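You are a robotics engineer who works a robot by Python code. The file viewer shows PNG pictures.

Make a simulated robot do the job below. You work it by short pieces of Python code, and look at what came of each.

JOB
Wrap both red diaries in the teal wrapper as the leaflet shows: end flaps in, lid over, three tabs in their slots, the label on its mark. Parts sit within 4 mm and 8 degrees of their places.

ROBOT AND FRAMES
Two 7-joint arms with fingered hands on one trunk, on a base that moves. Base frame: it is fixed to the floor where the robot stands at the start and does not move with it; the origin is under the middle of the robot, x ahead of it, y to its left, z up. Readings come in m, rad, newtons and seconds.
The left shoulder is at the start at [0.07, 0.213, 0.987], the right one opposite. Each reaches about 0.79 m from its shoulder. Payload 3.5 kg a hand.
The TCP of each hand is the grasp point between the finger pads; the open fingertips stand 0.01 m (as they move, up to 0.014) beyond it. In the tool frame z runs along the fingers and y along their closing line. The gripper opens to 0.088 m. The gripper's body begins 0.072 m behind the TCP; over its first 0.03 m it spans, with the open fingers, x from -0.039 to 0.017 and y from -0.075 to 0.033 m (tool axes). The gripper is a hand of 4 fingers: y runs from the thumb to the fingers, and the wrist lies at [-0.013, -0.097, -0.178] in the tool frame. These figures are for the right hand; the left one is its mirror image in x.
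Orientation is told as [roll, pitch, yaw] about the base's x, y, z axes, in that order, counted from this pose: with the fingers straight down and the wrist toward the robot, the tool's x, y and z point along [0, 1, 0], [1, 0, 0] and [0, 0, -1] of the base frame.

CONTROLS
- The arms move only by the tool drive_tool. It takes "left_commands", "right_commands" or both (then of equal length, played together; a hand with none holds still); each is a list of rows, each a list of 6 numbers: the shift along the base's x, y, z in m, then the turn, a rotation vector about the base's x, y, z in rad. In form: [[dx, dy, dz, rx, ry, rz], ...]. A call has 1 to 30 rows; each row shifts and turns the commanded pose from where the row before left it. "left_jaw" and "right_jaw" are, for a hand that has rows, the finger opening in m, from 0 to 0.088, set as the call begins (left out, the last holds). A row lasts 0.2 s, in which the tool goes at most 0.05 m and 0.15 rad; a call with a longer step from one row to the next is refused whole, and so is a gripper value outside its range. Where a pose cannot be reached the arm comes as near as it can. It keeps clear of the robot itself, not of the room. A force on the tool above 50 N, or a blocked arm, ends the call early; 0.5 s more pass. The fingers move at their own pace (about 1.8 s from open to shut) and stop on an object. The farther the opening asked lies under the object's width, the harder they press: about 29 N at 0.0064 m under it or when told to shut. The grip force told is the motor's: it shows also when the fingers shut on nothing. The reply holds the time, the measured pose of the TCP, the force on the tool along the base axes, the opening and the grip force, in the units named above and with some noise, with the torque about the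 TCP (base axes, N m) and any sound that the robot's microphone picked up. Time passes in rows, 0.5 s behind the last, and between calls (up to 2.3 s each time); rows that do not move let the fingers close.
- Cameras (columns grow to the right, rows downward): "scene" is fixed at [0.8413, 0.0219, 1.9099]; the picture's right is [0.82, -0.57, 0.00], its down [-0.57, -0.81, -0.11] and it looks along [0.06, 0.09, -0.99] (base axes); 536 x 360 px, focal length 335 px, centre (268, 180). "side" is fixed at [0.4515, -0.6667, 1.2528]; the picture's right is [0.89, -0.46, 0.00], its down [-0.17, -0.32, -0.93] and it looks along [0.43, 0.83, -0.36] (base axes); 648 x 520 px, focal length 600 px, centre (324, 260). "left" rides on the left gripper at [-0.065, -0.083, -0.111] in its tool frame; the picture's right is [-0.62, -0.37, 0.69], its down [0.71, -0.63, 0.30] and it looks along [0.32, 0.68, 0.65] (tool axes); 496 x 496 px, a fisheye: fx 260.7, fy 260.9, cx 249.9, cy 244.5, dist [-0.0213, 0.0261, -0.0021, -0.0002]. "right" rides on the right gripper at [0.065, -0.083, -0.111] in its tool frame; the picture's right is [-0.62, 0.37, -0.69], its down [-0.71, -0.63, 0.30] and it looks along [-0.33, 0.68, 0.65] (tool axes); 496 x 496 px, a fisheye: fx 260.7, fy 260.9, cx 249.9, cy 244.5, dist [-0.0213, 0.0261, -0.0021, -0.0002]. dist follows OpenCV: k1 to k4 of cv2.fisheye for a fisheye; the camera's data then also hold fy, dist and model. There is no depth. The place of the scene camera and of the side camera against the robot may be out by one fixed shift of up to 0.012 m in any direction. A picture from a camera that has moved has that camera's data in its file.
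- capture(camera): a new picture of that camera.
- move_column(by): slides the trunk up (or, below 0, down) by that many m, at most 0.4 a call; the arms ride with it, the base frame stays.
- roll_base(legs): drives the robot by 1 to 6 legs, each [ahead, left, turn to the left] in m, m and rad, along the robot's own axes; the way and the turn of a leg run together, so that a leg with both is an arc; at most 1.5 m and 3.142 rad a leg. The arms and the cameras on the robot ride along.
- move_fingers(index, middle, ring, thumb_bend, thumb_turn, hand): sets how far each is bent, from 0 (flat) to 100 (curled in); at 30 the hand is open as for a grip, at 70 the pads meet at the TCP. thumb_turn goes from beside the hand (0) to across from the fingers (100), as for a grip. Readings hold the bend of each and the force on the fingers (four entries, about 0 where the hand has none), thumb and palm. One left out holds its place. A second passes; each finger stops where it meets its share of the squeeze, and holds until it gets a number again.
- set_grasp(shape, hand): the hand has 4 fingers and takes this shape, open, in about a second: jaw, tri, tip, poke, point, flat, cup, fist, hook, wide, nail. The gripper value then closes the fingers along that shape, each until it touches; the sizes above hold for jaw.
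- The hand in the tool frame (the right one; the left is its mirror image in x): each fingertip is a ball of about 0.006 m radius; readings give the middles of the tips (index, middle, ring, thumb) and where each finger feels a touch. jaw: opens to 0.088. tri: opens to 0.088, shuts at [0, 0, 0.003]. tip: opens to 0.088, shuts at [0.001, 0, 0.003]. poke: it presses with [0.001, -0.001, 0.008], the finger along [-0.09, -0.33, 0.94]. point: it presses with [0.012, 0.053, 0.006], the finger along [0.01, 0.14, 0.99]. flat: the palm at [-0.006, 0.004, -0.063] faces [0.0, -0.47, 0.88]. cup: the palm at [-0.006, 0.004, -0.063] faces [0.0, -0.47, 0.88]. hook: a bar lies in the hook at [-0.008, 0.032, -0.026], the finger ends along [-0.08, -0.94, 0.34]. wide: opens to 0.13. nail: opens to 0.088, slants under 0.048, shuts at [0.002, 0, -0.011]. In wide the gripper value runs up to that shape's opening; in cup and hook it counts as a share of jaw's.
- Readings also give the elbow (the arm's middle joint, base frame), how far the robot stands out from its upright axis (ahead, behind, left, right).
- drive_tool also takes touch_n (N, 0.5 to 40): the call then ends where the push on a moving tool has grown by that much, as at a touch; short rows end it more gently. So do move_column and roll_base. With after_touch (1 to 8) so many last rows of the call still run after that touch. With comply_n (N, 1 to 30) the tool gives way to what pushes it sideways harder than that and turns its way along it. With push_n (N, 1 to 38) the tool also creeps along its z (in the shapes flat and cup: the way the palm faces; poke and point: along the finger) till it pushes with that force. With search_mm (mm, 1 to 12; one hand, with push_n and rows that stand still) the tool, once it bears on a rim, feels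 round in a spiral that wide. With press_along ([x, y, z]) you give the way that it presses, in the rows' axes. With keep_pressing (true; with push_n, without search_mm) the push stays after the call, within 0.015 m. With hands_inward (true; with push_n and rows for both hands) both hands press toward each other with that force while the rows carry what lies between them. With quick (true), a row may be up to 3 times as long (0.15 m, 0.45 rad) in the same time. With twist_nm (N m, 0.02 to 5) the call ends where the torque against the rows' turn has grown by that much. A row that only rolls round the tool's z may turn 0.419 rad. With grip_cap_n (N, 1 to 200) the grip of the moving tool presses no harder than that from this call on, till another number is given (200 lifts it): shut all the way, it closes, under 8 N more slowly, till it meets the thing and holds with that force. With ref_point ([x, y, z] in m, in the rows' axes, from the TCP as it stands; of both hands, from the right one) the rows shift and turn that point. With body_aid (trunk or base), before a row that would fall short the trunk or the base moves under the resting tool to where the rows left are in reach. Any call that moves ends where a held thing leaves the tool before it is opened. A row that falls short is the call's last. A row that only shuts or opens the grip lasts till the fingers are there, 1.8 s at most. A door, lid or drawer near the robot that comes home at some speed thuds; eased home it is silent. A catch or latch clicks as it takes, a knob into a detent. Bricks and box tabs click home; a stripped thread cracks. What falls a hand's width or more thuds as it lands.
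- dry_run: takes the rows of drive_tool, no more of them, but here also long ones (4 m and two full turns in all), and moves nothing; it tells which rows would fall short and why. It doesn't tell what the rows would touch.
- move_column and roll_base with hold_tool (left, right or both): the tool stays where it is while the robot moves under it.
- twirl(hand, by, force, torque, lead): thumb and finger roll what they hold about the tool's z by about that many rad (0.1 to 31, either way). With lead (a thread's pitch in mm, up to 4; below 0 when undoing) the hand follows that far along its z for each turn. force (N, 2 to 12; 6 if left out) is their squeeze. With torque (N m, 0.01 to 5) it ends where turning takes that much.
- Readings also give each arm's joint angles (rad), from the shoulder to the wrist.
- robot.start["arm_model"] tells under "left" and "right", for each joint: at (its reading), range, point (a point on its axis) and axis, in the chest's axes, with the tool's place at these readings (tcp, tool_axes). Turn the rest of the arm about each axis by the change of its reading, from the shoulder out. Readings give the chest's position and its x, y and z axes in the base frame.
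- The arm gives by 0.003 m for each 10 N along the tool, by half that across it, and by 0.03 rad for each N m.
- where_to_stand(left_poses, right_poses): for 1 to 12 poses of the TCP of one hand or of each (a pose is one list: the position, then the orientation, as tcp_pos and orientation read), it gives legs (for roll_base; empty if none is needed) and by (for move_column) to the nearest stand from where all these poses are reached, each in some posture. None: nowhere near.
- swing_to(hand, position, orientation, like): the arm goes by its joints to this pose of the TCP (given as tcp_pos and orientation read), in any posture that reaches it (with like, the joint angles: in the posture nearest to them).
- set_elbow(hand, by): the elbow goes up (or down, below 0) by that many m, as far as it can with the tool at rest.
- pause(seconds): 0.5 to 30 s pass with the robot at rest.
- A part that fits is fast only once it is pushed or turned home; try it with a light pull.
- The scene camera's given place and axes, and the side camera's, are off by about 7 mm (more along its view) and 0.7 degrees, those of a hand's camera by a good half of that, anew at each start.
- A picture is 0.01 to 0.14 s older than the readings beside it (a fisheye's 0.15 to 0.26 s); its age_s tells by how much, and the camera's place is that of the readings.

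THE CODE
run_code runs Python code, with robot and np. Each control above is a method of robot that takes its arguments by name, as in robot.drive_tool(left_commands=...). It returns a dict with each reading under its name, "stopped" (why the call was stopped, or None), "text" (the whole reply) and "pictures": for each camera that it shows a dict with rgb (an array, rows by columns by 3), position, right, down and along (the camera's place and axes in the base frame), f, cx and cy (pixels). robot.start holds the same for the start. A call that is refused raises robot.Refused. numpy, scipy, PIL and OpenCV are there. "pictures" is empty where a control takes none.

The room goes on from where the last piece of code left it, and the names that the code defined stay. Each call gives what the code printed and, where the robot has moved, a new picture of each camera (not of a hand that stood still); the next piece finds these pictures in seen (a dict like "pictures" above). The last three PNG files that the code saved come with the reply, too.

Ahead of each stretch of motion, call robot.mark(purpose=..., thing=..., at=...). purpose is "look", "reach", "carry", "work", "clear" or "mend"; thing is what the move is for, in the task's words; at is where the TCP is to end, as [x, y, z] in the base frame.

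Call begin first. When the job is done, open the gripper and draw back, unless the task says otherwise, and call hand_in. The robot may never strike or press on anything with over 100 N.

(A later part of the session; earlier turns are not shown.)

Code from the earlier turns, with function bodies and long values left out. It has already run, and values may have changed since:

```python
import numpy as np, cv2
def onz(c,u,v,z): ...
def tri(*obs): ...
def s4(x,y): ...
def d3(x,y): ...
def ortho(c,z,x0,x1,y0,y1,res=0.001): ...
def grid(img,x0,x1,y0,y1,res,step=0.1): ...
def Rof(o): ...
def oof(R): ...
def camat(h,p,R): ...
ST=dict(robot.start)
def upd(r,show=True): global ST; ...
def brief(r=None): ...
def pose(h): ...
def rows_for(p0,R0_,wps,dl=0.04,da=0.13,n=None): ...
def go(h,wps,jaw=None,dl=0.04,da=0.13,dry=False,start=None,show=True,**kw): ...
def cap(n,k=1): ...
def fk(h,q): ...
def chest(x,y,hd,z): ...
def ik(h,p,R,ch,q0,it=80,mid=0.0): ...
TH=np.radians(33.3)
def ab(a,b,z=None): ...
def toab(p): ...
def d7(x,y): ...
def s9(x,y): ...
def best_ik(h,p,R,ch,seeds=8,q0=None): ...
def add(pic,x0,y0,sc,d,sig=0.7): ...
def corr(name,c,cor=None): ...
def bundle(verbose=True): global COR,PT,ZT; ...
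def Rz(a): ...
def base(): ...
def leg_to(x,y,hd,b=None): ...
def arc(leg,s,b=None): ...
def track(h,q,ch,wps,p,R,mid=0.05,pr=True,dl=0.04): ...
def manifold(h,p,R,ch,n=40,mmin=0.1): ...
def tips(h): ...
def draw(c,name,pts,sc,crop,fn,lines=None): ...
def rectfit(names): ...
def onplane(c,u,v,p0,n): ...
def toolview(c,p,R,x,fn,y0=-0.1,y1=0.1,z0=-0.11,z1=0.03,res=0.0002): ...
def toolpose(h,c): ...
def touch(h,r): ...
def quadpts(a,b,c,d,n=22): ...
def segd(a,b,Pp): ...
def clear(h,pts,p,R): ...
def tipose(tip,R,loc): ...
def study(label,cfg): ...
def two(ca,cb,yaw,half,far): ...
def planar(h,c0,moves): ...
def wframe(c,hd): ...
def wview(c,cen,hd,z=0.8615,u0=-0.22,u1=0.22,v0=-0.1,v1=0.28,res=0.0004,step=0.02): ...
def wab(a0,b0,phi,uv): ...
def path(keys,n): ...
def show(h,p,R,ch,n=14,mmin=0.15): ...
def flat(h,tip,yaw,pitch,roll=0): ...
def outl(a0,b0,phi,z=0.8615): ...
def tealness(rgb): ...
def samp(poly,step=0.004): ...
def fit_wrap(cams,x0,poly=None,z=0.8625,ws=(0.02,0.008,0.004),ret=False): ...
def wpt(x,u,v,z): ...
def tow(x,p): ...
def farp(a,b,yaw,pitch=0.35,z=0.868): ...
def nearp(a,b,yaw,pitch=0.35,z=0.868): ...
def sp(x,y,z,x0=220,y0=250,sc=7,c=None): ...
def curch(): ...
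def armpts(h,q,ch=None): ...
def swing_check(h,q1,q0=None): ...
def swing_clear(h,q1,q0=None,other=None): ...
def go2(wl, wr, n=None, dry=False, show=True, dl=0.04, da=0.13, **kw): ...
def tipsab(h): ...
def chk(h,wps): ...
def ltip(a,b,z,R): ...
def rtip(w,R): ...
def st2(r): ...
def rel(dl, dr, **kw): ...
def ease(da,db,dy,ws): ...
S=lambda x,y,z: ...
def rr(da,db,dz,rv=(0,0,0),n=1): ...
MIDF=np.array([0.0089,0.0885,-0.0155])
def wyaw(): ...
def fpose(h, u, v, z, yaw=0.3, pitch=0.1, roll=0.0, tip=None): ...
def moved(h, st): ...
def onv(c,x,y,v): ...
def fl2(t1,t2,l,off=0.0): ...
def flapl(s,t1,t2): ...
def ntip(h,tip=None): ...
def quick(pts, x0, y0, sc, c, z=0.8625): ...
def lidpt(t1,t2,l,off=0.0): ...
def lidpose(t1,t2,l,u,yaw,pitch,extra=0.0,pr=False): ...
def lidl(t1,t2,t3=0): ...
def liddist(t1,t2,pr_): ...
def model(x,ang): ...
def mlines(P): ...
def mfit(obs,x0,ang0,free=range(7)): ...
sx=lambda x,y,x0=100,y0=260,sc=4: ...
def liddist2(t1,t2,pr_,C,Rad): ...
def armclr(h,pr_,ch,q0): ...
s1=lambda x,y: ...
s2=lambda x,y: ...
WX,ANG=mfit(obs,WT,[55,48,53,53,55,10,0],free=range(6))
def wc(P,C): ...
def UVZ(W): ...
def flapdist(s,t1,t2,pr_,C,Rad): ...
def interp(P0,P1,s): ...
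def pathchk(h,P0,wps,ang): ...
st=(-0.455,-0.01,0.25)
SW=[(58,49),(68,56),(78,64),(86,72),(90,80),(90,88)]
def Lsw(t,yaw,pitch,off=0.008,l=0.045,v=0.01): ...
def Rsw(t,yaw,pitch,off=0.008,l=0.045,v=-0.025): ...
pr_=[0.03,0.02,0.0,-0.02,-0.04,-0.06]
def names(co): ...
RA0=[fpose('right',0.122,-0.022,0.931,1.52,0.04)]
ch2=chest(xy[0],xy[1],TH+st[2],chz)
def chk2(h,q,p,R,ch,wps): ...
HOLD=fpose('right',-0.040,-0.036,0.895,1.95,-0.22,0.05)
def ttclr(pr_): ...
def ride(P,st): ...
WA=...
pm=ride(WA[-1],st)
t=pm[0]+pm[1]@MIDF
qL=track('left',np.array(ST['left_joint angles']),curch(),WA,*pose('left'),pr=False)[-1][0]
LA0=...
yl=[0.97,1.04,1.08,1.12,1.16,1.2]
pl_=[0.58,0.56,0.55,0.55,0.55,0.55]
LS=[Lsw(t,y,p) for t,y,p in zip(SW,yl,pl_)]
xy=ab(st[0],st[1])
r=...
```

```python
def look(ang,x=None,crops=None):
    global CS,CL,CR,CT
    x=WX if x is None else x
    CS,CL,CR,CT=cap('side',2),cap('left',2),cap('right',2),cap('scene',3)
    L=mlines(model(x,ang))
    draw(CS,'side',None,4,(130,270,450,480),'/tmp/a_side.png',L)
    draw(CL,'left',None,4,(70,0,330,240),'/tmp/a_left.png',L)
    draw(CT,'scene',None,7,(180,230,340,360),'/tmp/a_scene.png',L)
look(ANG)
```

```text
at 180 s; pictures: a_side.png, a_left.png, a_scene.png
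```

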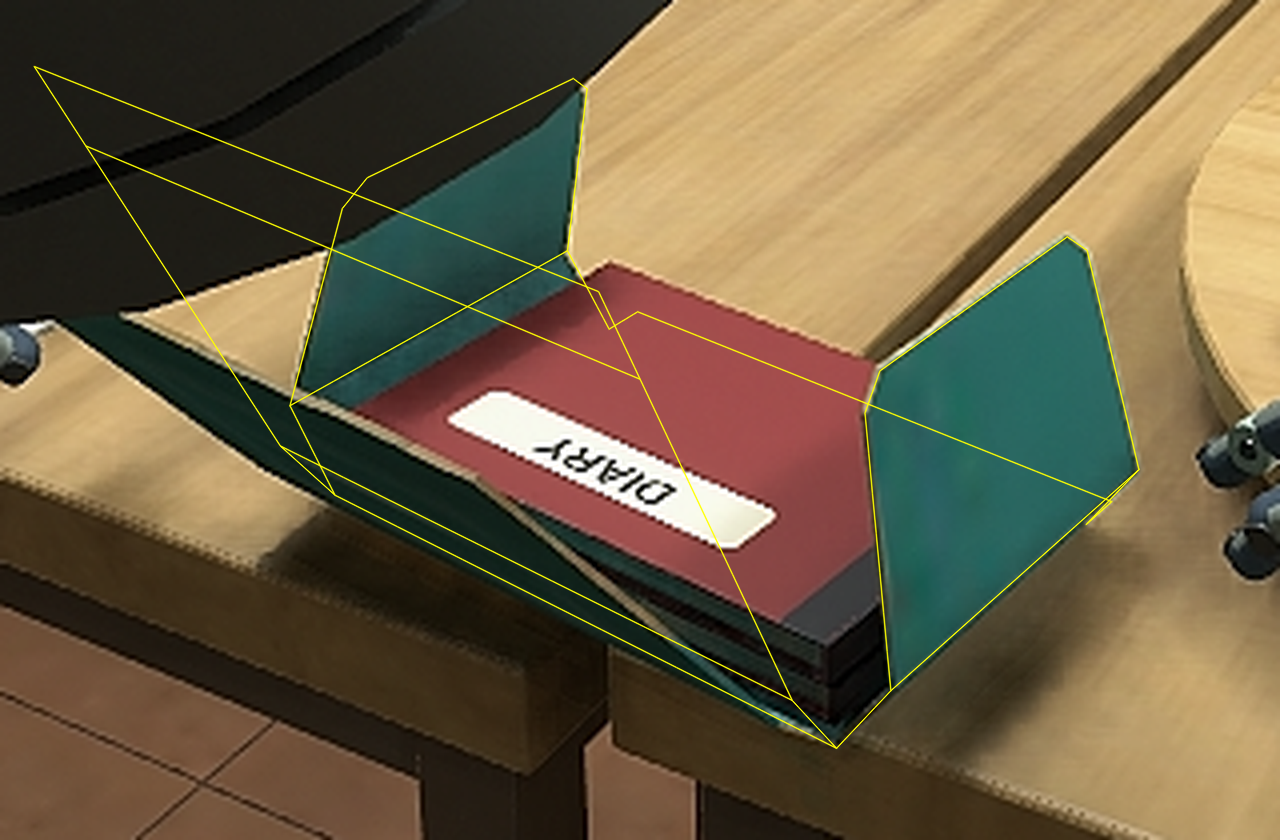

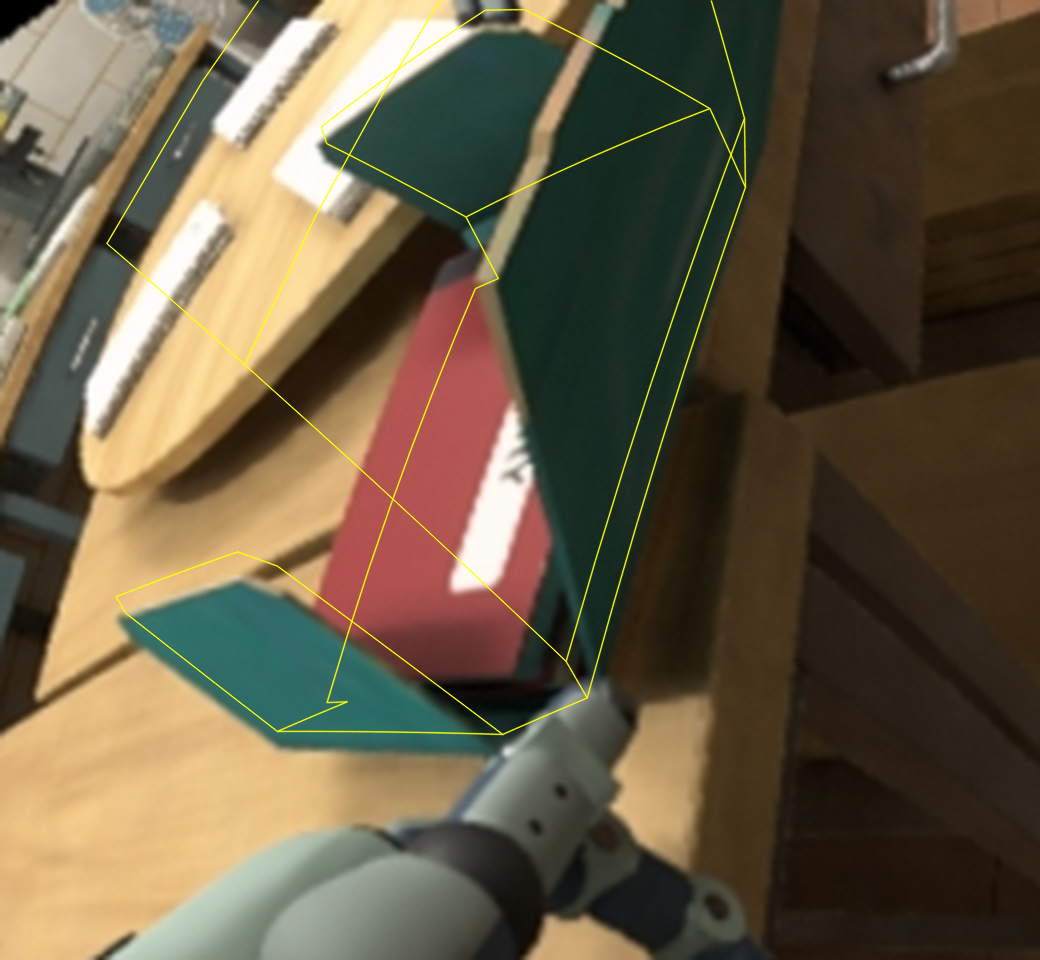

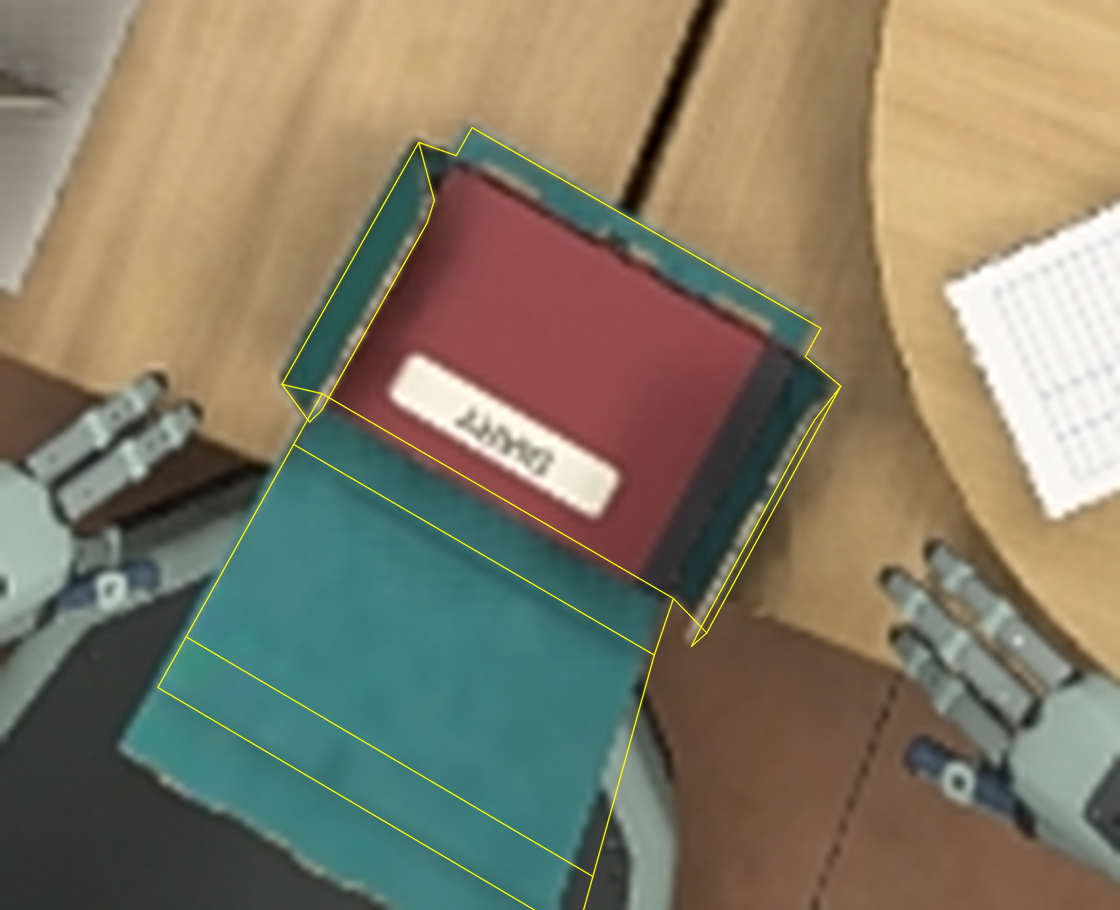

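```python
cs,ct,cl=corr('side',CS),corr('scene',CT),corr('left',CL)
sS=lambda x,y: sx(x,y,130,270,4); sT=lambda x,y: sx(x,y,180,230,7); sL=lambda x,y: sx(x,y,70,0,4)
obs=[(cs,'RE',sS(478,480)),(ct,'LE',sT(120,748)),(cs,'Rh1n',sS(836,746)),(cs,'Rh2n',sS(891,690)),(cs,'Rh2f',sS(1138,469)),(cs,'Rcf',sS(1066,236)),(cs,'Rcn',sS(877,371)),(cs,'Lh2f',sS(568,254)),(cs,'Lh2n',sS(297,398)),(cs,'Lbf',sS(586,88)),(ct,'Lcor',sT(472,130)),(ct,'Rcor',sT(819,330)),(ct,'Lh2f',sT(419,144)),(ct,'Rh2f',sT(840,386)),(cs,'RH2',sS(765,712))]
x_,a_=mfit(obs,WX,[58,44,54,51,38,12,0],free=range(6))
ANG=a_;look(ANG,x_)
pathchk('left',pose('left'),LA0,ANG)
```

```text
pose [ 0.068  -0.0145] 98.0 ang [57. 47. 59. 46. 45.  6.  0.] res 3.5
  lid 0.017 Lflap 0.031 Rflap 0.196 low 0.909
  lid 0.027 Lflap 0.022 Rflap 0.184 low 0.920
  lid 0.055 Lflap 0.017 Rflap 0.182 low 0.924
at 180 s; pictures: a_side.png, a_left.png, a_scene.png
```

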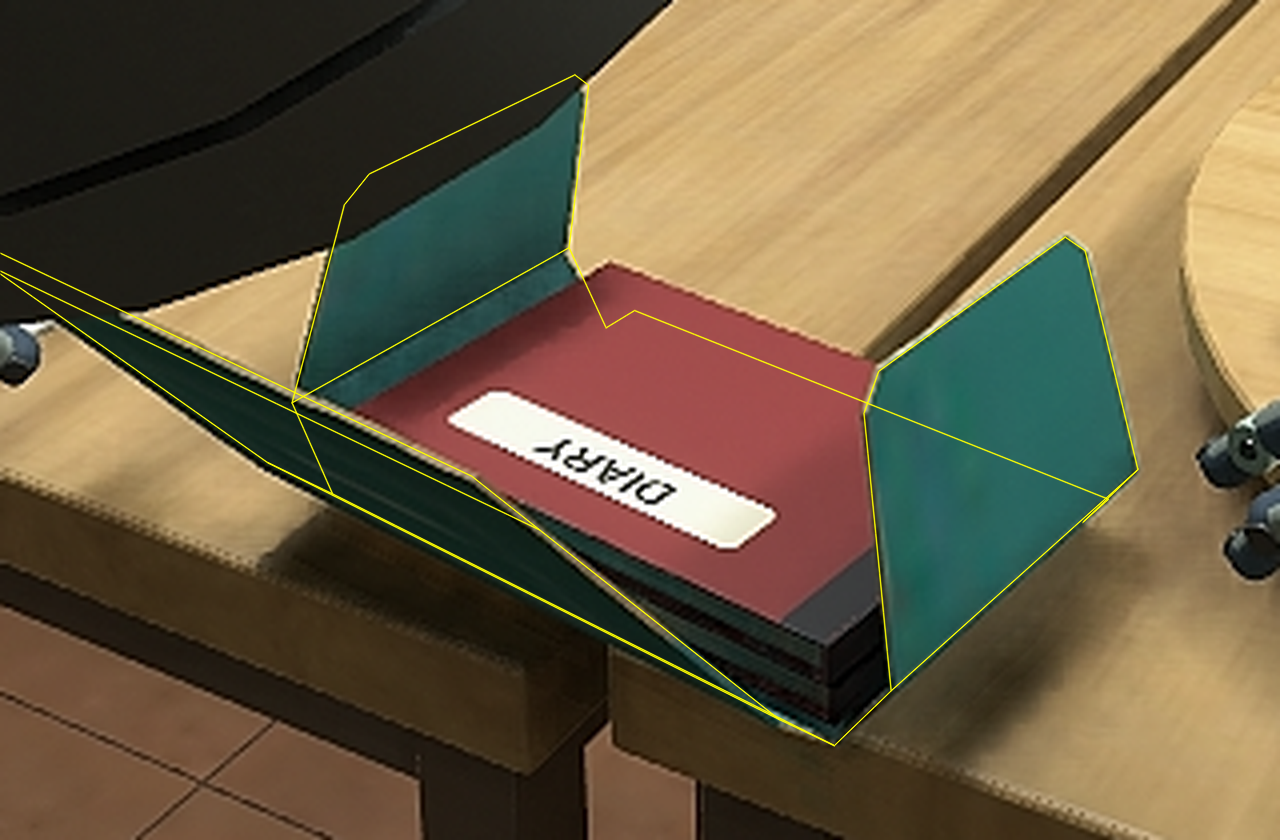

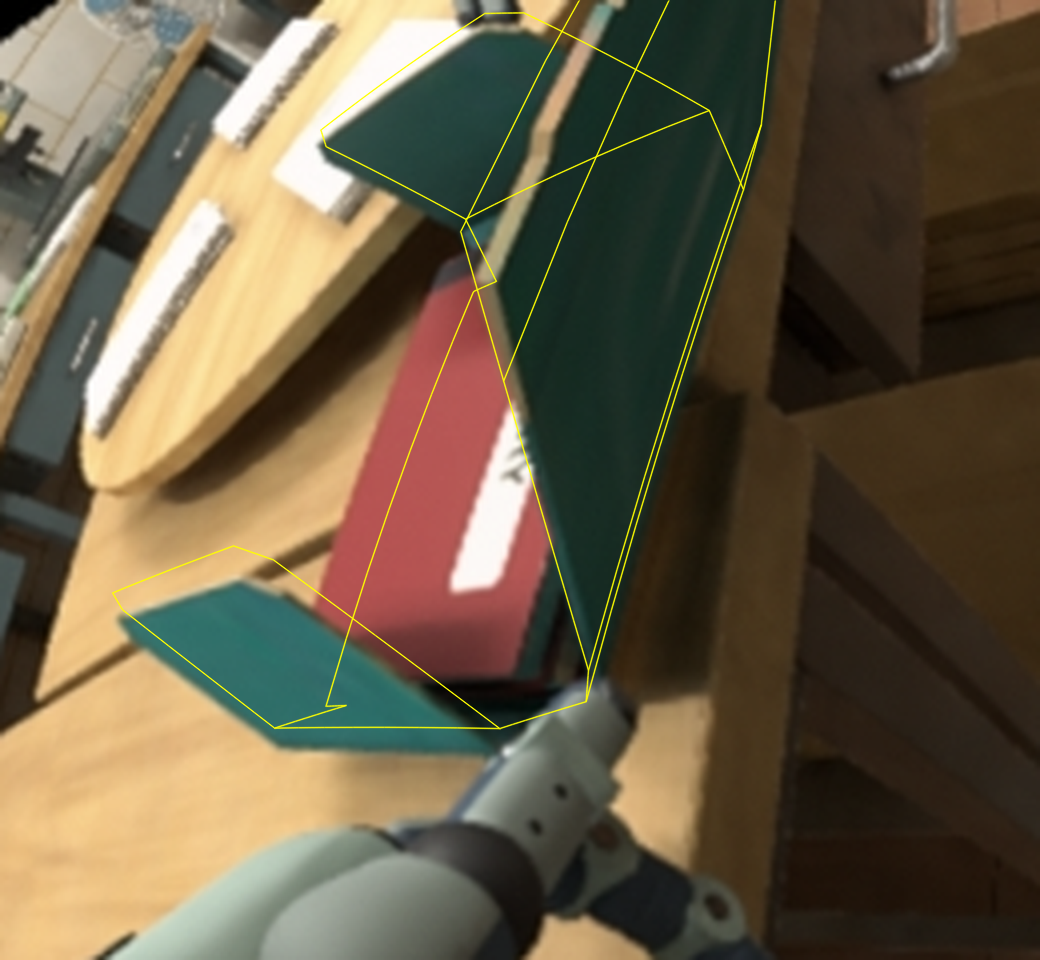

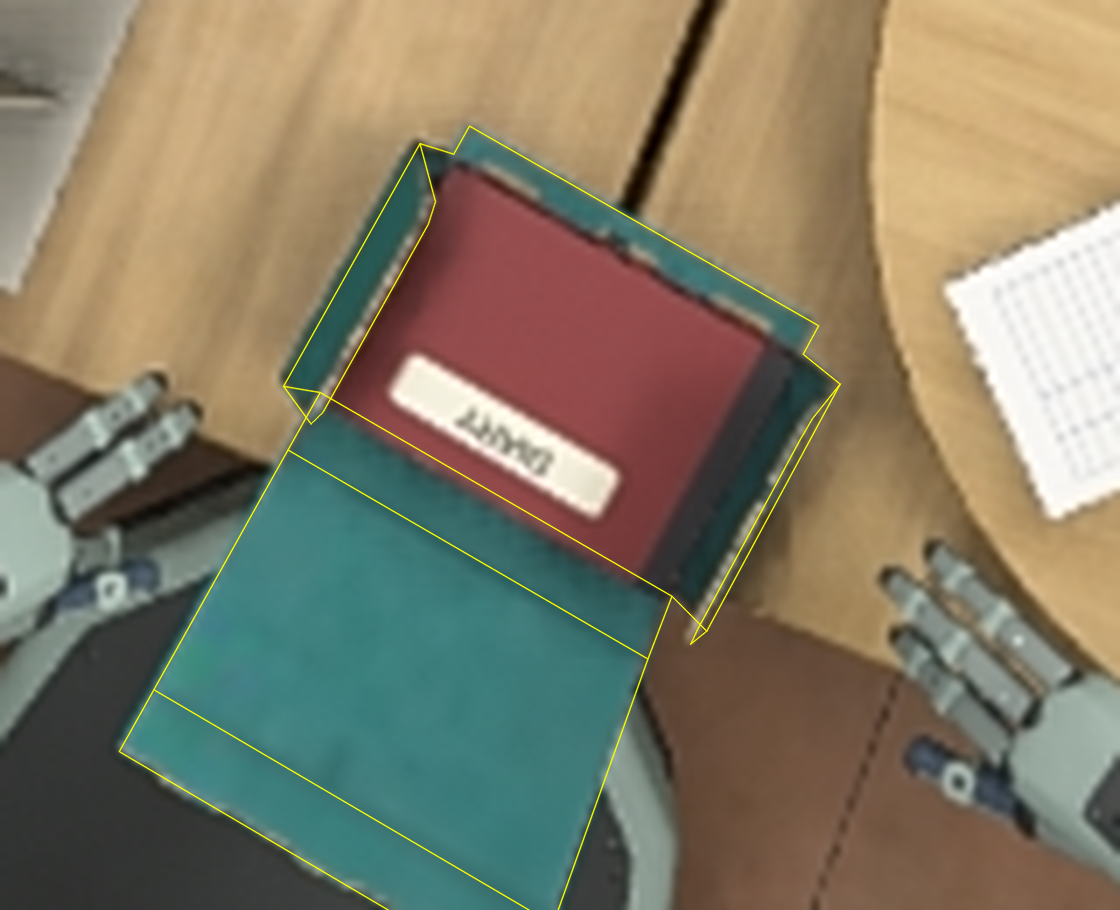

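```python
WX=x_
LA0=[fpose('left',0.134,0.065,0.915,0.6,0.52),fpose('left',0.125,0.027,0.927,0.7,0.6),fpose('left',0.114,0.005,0.931,0.88,0.6)]
LS=[Lsw(t,y,p,v=0.005) for t,y,p in zip(SW,yl,pl_)]
pR=pose('right');RE_=fpose('right',0.113,-0.010,0.931,1.52,0.04)
RA0=[interp(pR,RE_,s) for s in (0.3,0.65,1)]
yr=[1.55,1.58,1.62,1.66,1.70,1.75]
RS=[Rsw(t,y,p,v=-0.010) for t,y,p in zip(SW,yr,pr_)]
LS[-1]=fpose('left',0.0438,0.005,0.8975,1.2,0.55)
robot.mark(purpose='reach',thing='both end flaps',at=[float(x) for x in LA0[-1][0]])
r=go2(LA0,RA0,n=[3,2,2])
if not r['stopped']:
    robot.mark(purpose='work',thing='end walls up and end flaps over',at=[float(x) for x in LS[-1][0]])
    r=go2(LS,RS,n=[2,2,2,2,1,1])
st2(r);print(ntip('left'),ntip('right'))
look([90,86,90,86,45,6,0])
```

```text
t 181.8 stopped: None
  L [ 0.5678 -0.0214  0.9682] [-0.001  0.601 -0.445] F [0.1, -0.9, -1.0] w 0.0335 g 0.1 ff [0.0, 0.0, 0.0, 0.0, 0.1, 0.0]
  R [ 0.7804 -0.3316  0.9192] [0.004 0.039 1.964] F [-0.2, -0.7, -0.3] w 0.0304 g 0.0 ff [0.0, 0.1, 0.1, 0.0, 0.0, 0.1]
   ["left joints allow a turn about the tool's z of: [0.873, -1.222]", "right joints allow a turn about the tool's z of: [5.411, -2.443]"]
t 184.3 stopped: None
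  L [ 0.6088 -0.0577  0.9299] [ 0.001  0.548 -0.752] F [0.0, 0.4, 0.8] w 0.0335 g 0.6 ff [0.1, 0.7, 0.1, 0.0, 0.0, 0.2]
  R [ 0.7705 -0.2603  0.8794] [-0.005 -0.062  2.186] F [0.9, -0.9, 1.7] w 0.0304 g 0.5 ff [0.0, 0.6, 0.0, 0.0, 0.0, 0.1]
   ["left joints allow a turn about the tool's z of: [0.524, -1.222]", "right joints allow a turn about the tool's z of: [5.061, -2.443]"]
left [[0.0307, 0.0865, 0.9179], [0.0716, 0.0307, 0.8967], [0.0883, 0.0387, 0.9045], [0.0234, 0.0435, 0.938]]
  touch [None, [0.0709, 0.0295, 0.8933], None, None] F ab [0.2 0.3 0.8] bend [55.0, 0.0, 0.0, 34.0, 6.0]
right [[0.0531, -0.0684, 0.9039], [0.074, -0.0611, 0.8991], [0.0908, -0.0657, 0.9047], [0.0305, -0.1044, 0.9214]]
  touch [None, [0.0736, -0.0606, 0.8936], None, None] F ab [ 0.3 -1.2  1.7] bend [0.0, 0.0, 0.0, 70.0, 0.0]
[-0.0455  0.0038  0.897 ] [ 0.0448 -0.0103  0.9004]
at 185 s; pictures: scene, right, left, side, a_side.png, a_left.png, a_scene.png
```

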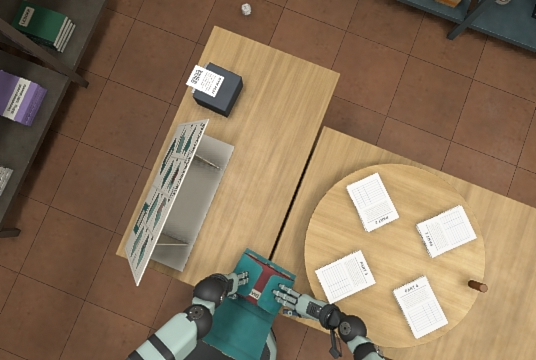

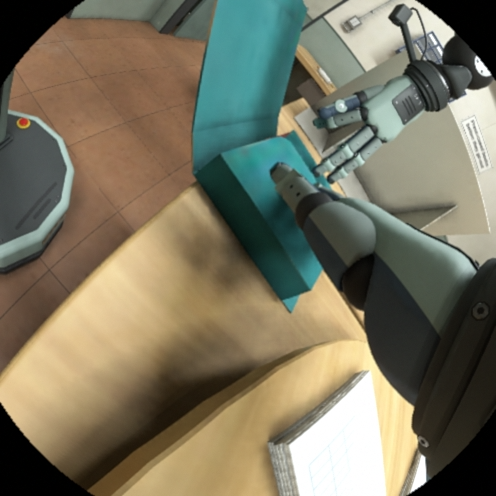

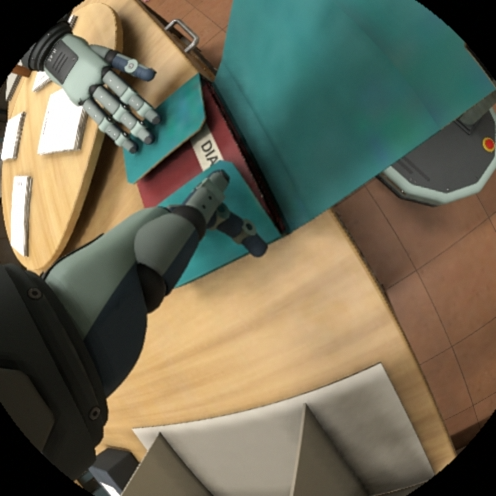

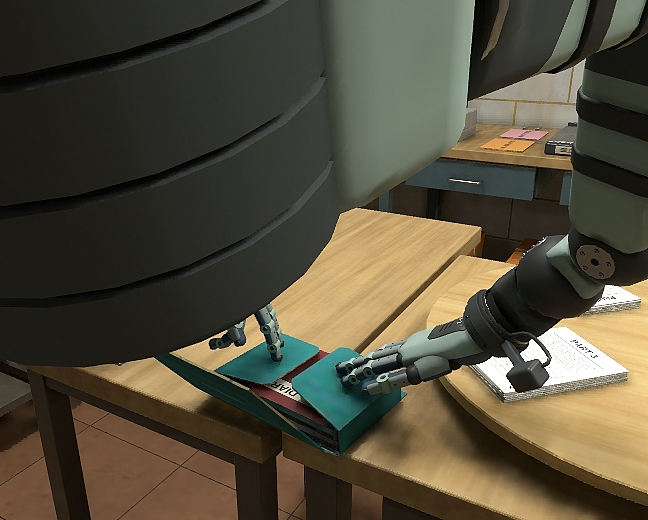

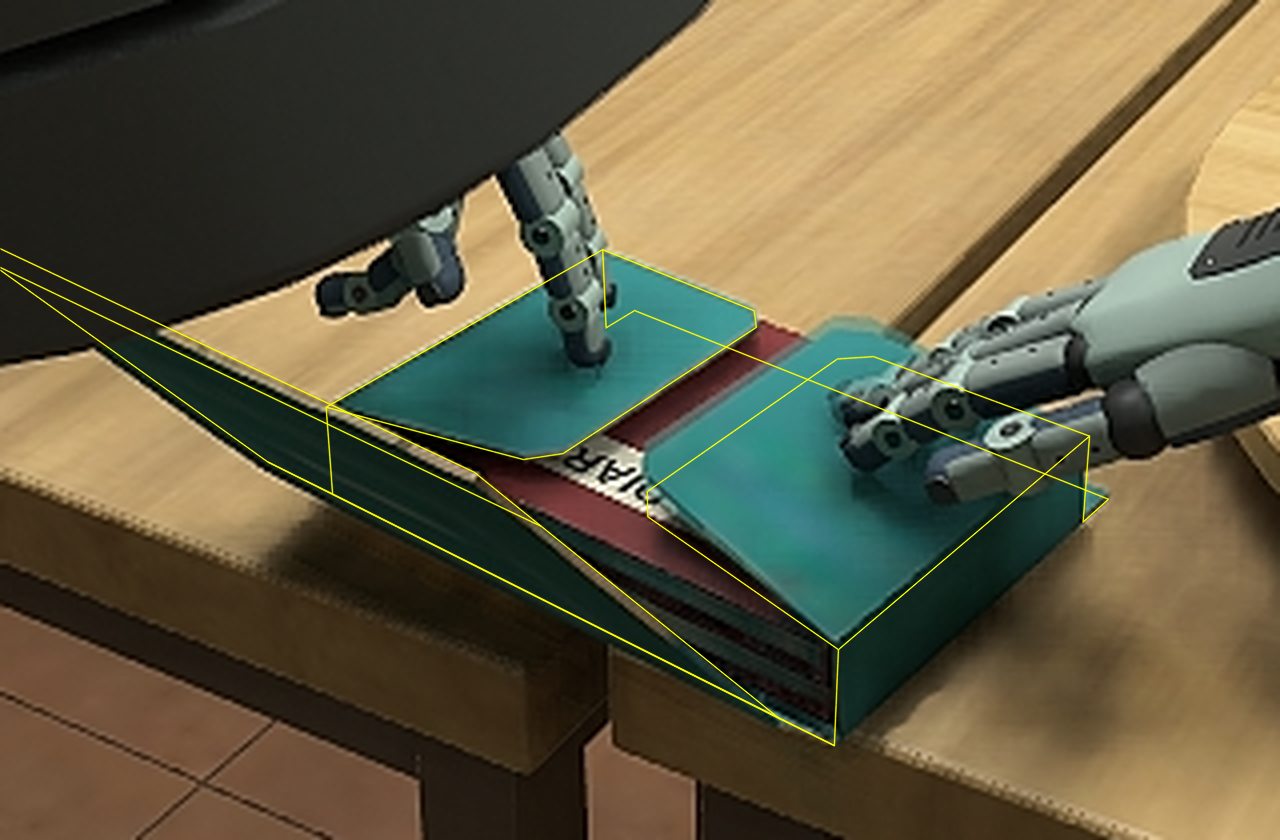

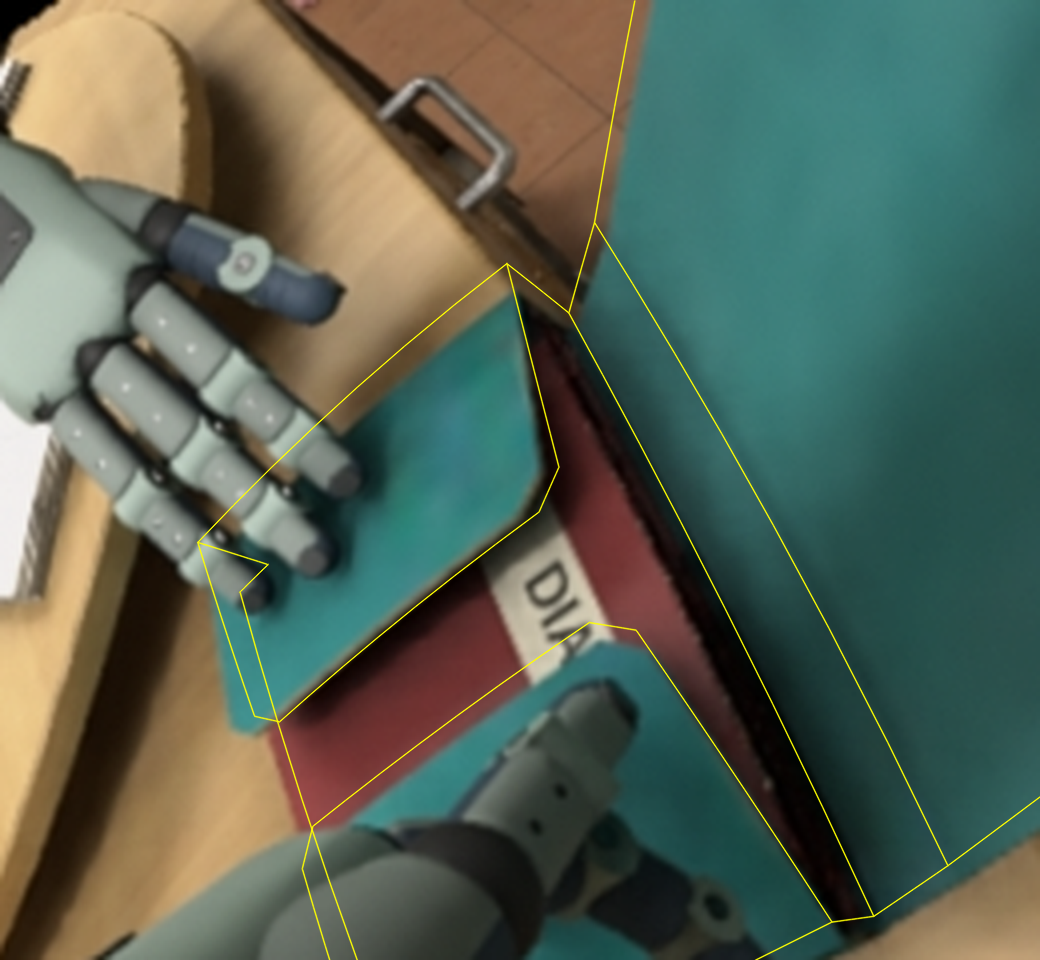

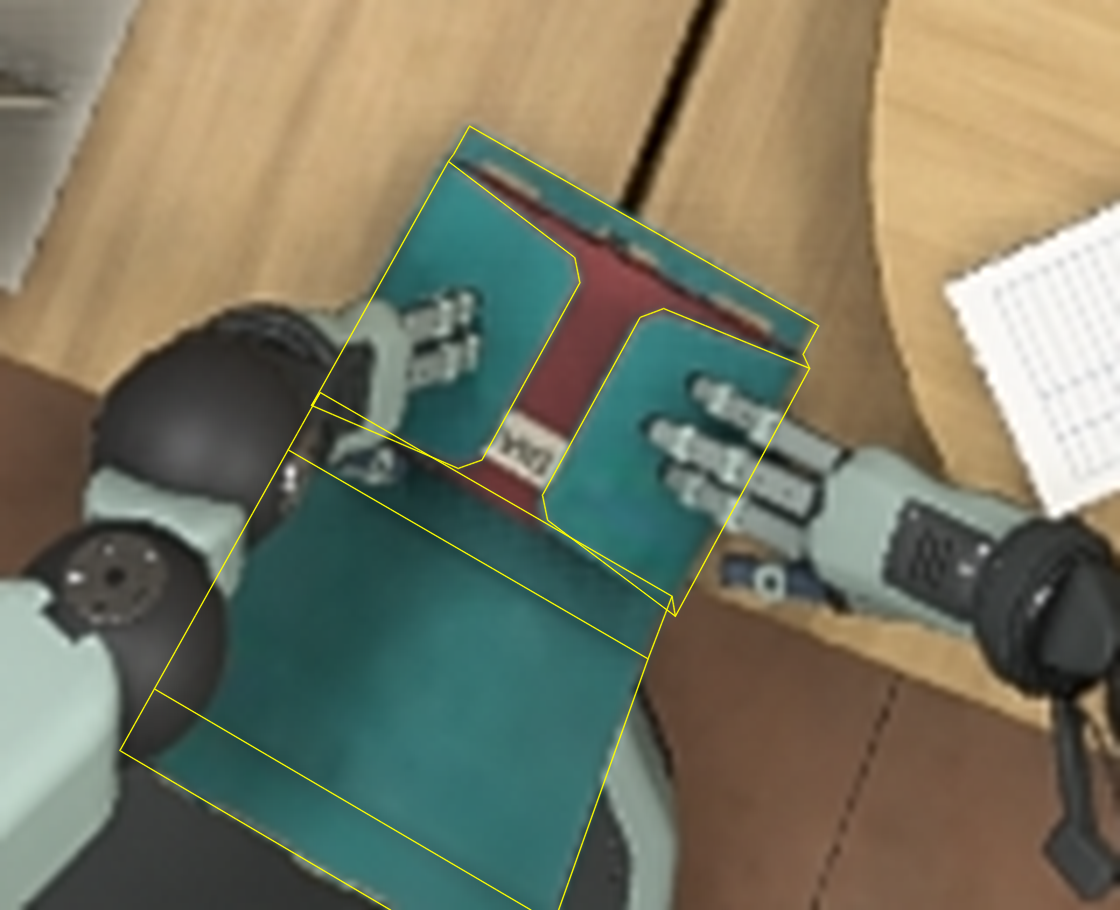

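```python
robot.mark(purpose='work',thing='hold both end flaps down',at=[float(x) for x in HOLD[0]])
r=upd(robot.drive_tool(left_commands=rr(0,0,-0.002)+rr(0,0,0,n=3),push_n=3.5,press_along=[0,0,-1],keep_pressing=True))
st2(r);print(ntip('left'))
HW=[fpose('right',0.02,-0.02,0.901,1.83,-0.12,0.02),fpose('right',-0.012,-0.03,0.9015,1.91,-0.19,0.04),fpose('right',-0.040,-0.036,0.9005,1.95,-0.22,0.05)]
print([ttclr(w) for w in HW])
go('right',HW,dl=0.02,dry=True)
```

```text
t 186.2 stopped: None
  L [ 0.6107 -0.0584  0.9249] [ 0.     0.548 -0.752] F [0.0, -0.2, 0.6] w 0.0335 g 1.3 ff [0.1, 0.9, 0.0, 0.1, 0.0, 0.0]
  R [ 0.7715 -0.2608  0.8789] [-0.005 -0.062  2.184] F [-0.3, 0.8, 2.6] w 0.0304 g 0.8 ff [0.0, 1.1, 0.0, 0.0, 0.0, 0.0]
   ["left joints allow a turn about the tool's z of: [0.524, -1.396]"]
left [[0.0319, 0.0848, 0.9129], [0.0724, 0.0285, 0.8923], [0.0895, 0.0371, 0.8995], [0.0246, 0.0419, 0.933]]
  touch [None, [0.0723, 0.0282, 0.8874], None, None] F ab [-0.1 -0.2  0.6] bend [55.0, 0.0, 0.0, 34.0, 6.0]
right [[0.0539, -0.0693, 0.9034], [0.0729, -0.0626, 0.8979], [0.0915, -0.0668, 0.9042], [0.0311, -0.1053, 0.9209]]
  touch [None, [0.0727, -0.062, 0.8932], None, None] F ab [0.2 0.8 2.6] bend [0.0, 2.0, 0.0, 70.0, 0.0]
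[-0.044   0.0024  0.892 ]
[(np.float64(0.028), np.int64(13)), (np.float64(0.021), np.int64(13)), (np.float64(0.022), np.int64(15))]
6 every row is in reach
right fingertips at the last pose, as now bent (base frame): [[0.707, -0.115, 0.904], [0.714, -0.097, 0.899], [0.732, -0.086, 0.902], [0.719, -0.157, 0.916]]
at 186 s; pictures: scene, left, side
```

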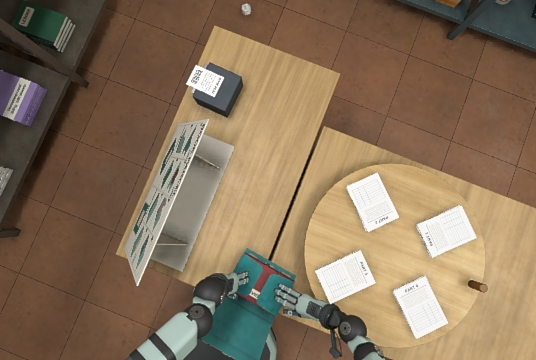

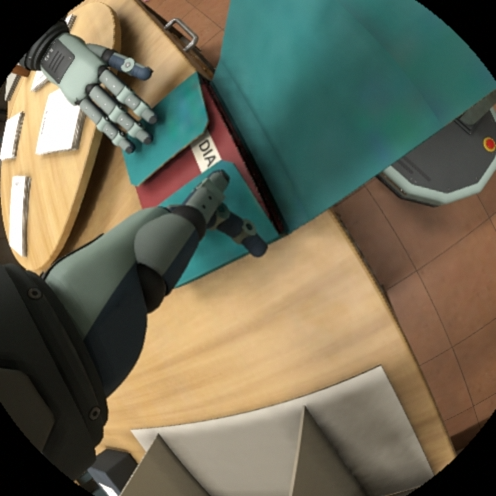

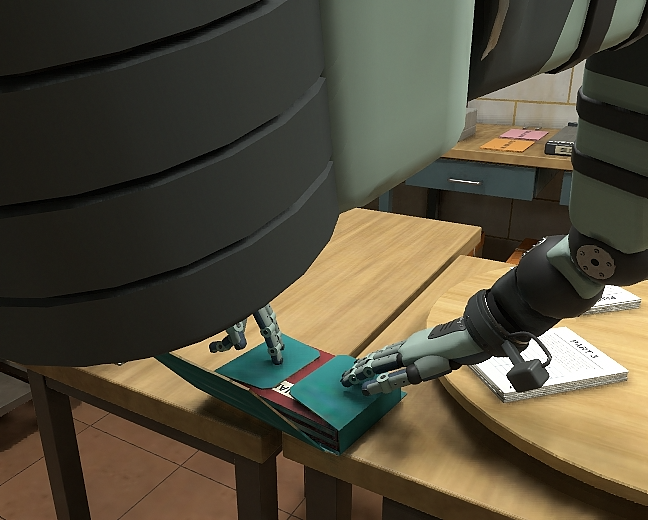

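```python
r=go('right',[(HW[0][0],HW[0][1],3),(HW[1][0],HW[1][1],2),(HW[2][0],HW[2][1],2)])
st2(r);print(ntip('left'),ntip('right'),r.get('left_still pressing with'))
look([90,82,90,90,45,6,0])
```

```text
t 189.3 stopped: None
  L [ 0.6105 -0.0574  0.9255] [ 0.001  0.543 -0.752] F [0.6, -0.1, 2.5] w 0.0335 g 0.9 ff [0.1, 2.9, 0.1, 0.0, 0.1, 0.0]
  R [ 0.7686 -0.1598  0.8653] [ 0.049 -0.22   2.395] F [0.2, -0.7, -0.5] w 0.0304 g 0.1 ff [0.0, 0.0, 0.0, 0.1, 0.4, 0.1]
   ["right joints allow a turn about the tool's z of: [2.967, -0.524]"]
left [[0.0323, 0.0857, 0.9136], [0.0723, 0.0282, 0.8934], [0.0899, 0.0379, 0.9006], [0.0249, 0.0429, 0.9339]]
  touch [None, [0.0722, 0.0281, 0.8903], None, None] F ab [ 0.4 -0.4  2.5] bend [55.0, 0.0, 0.0, 34.0, 6.0]
right [[0.0931, 0.0064, 0.9039], [0.1084, 0.0198, 0.9012], [0.1286, 0.0177, 0.902], [0.0797, -0.0345, 0.9155]]
  touch [None, None, None, [0.0806, -0.032, 0.9094]] F ab [-0.2 -0.7 -0.5] bend [0.0, 0.0, 0.0, 70.0, 0.0]
[-0.0448  0.0021  0.893 ] [-0.04   -0.0359  0.8993] 3.5
at 189 s; pictures: scene, right, side, a_side.png, a_left.png, a_scene.png
```

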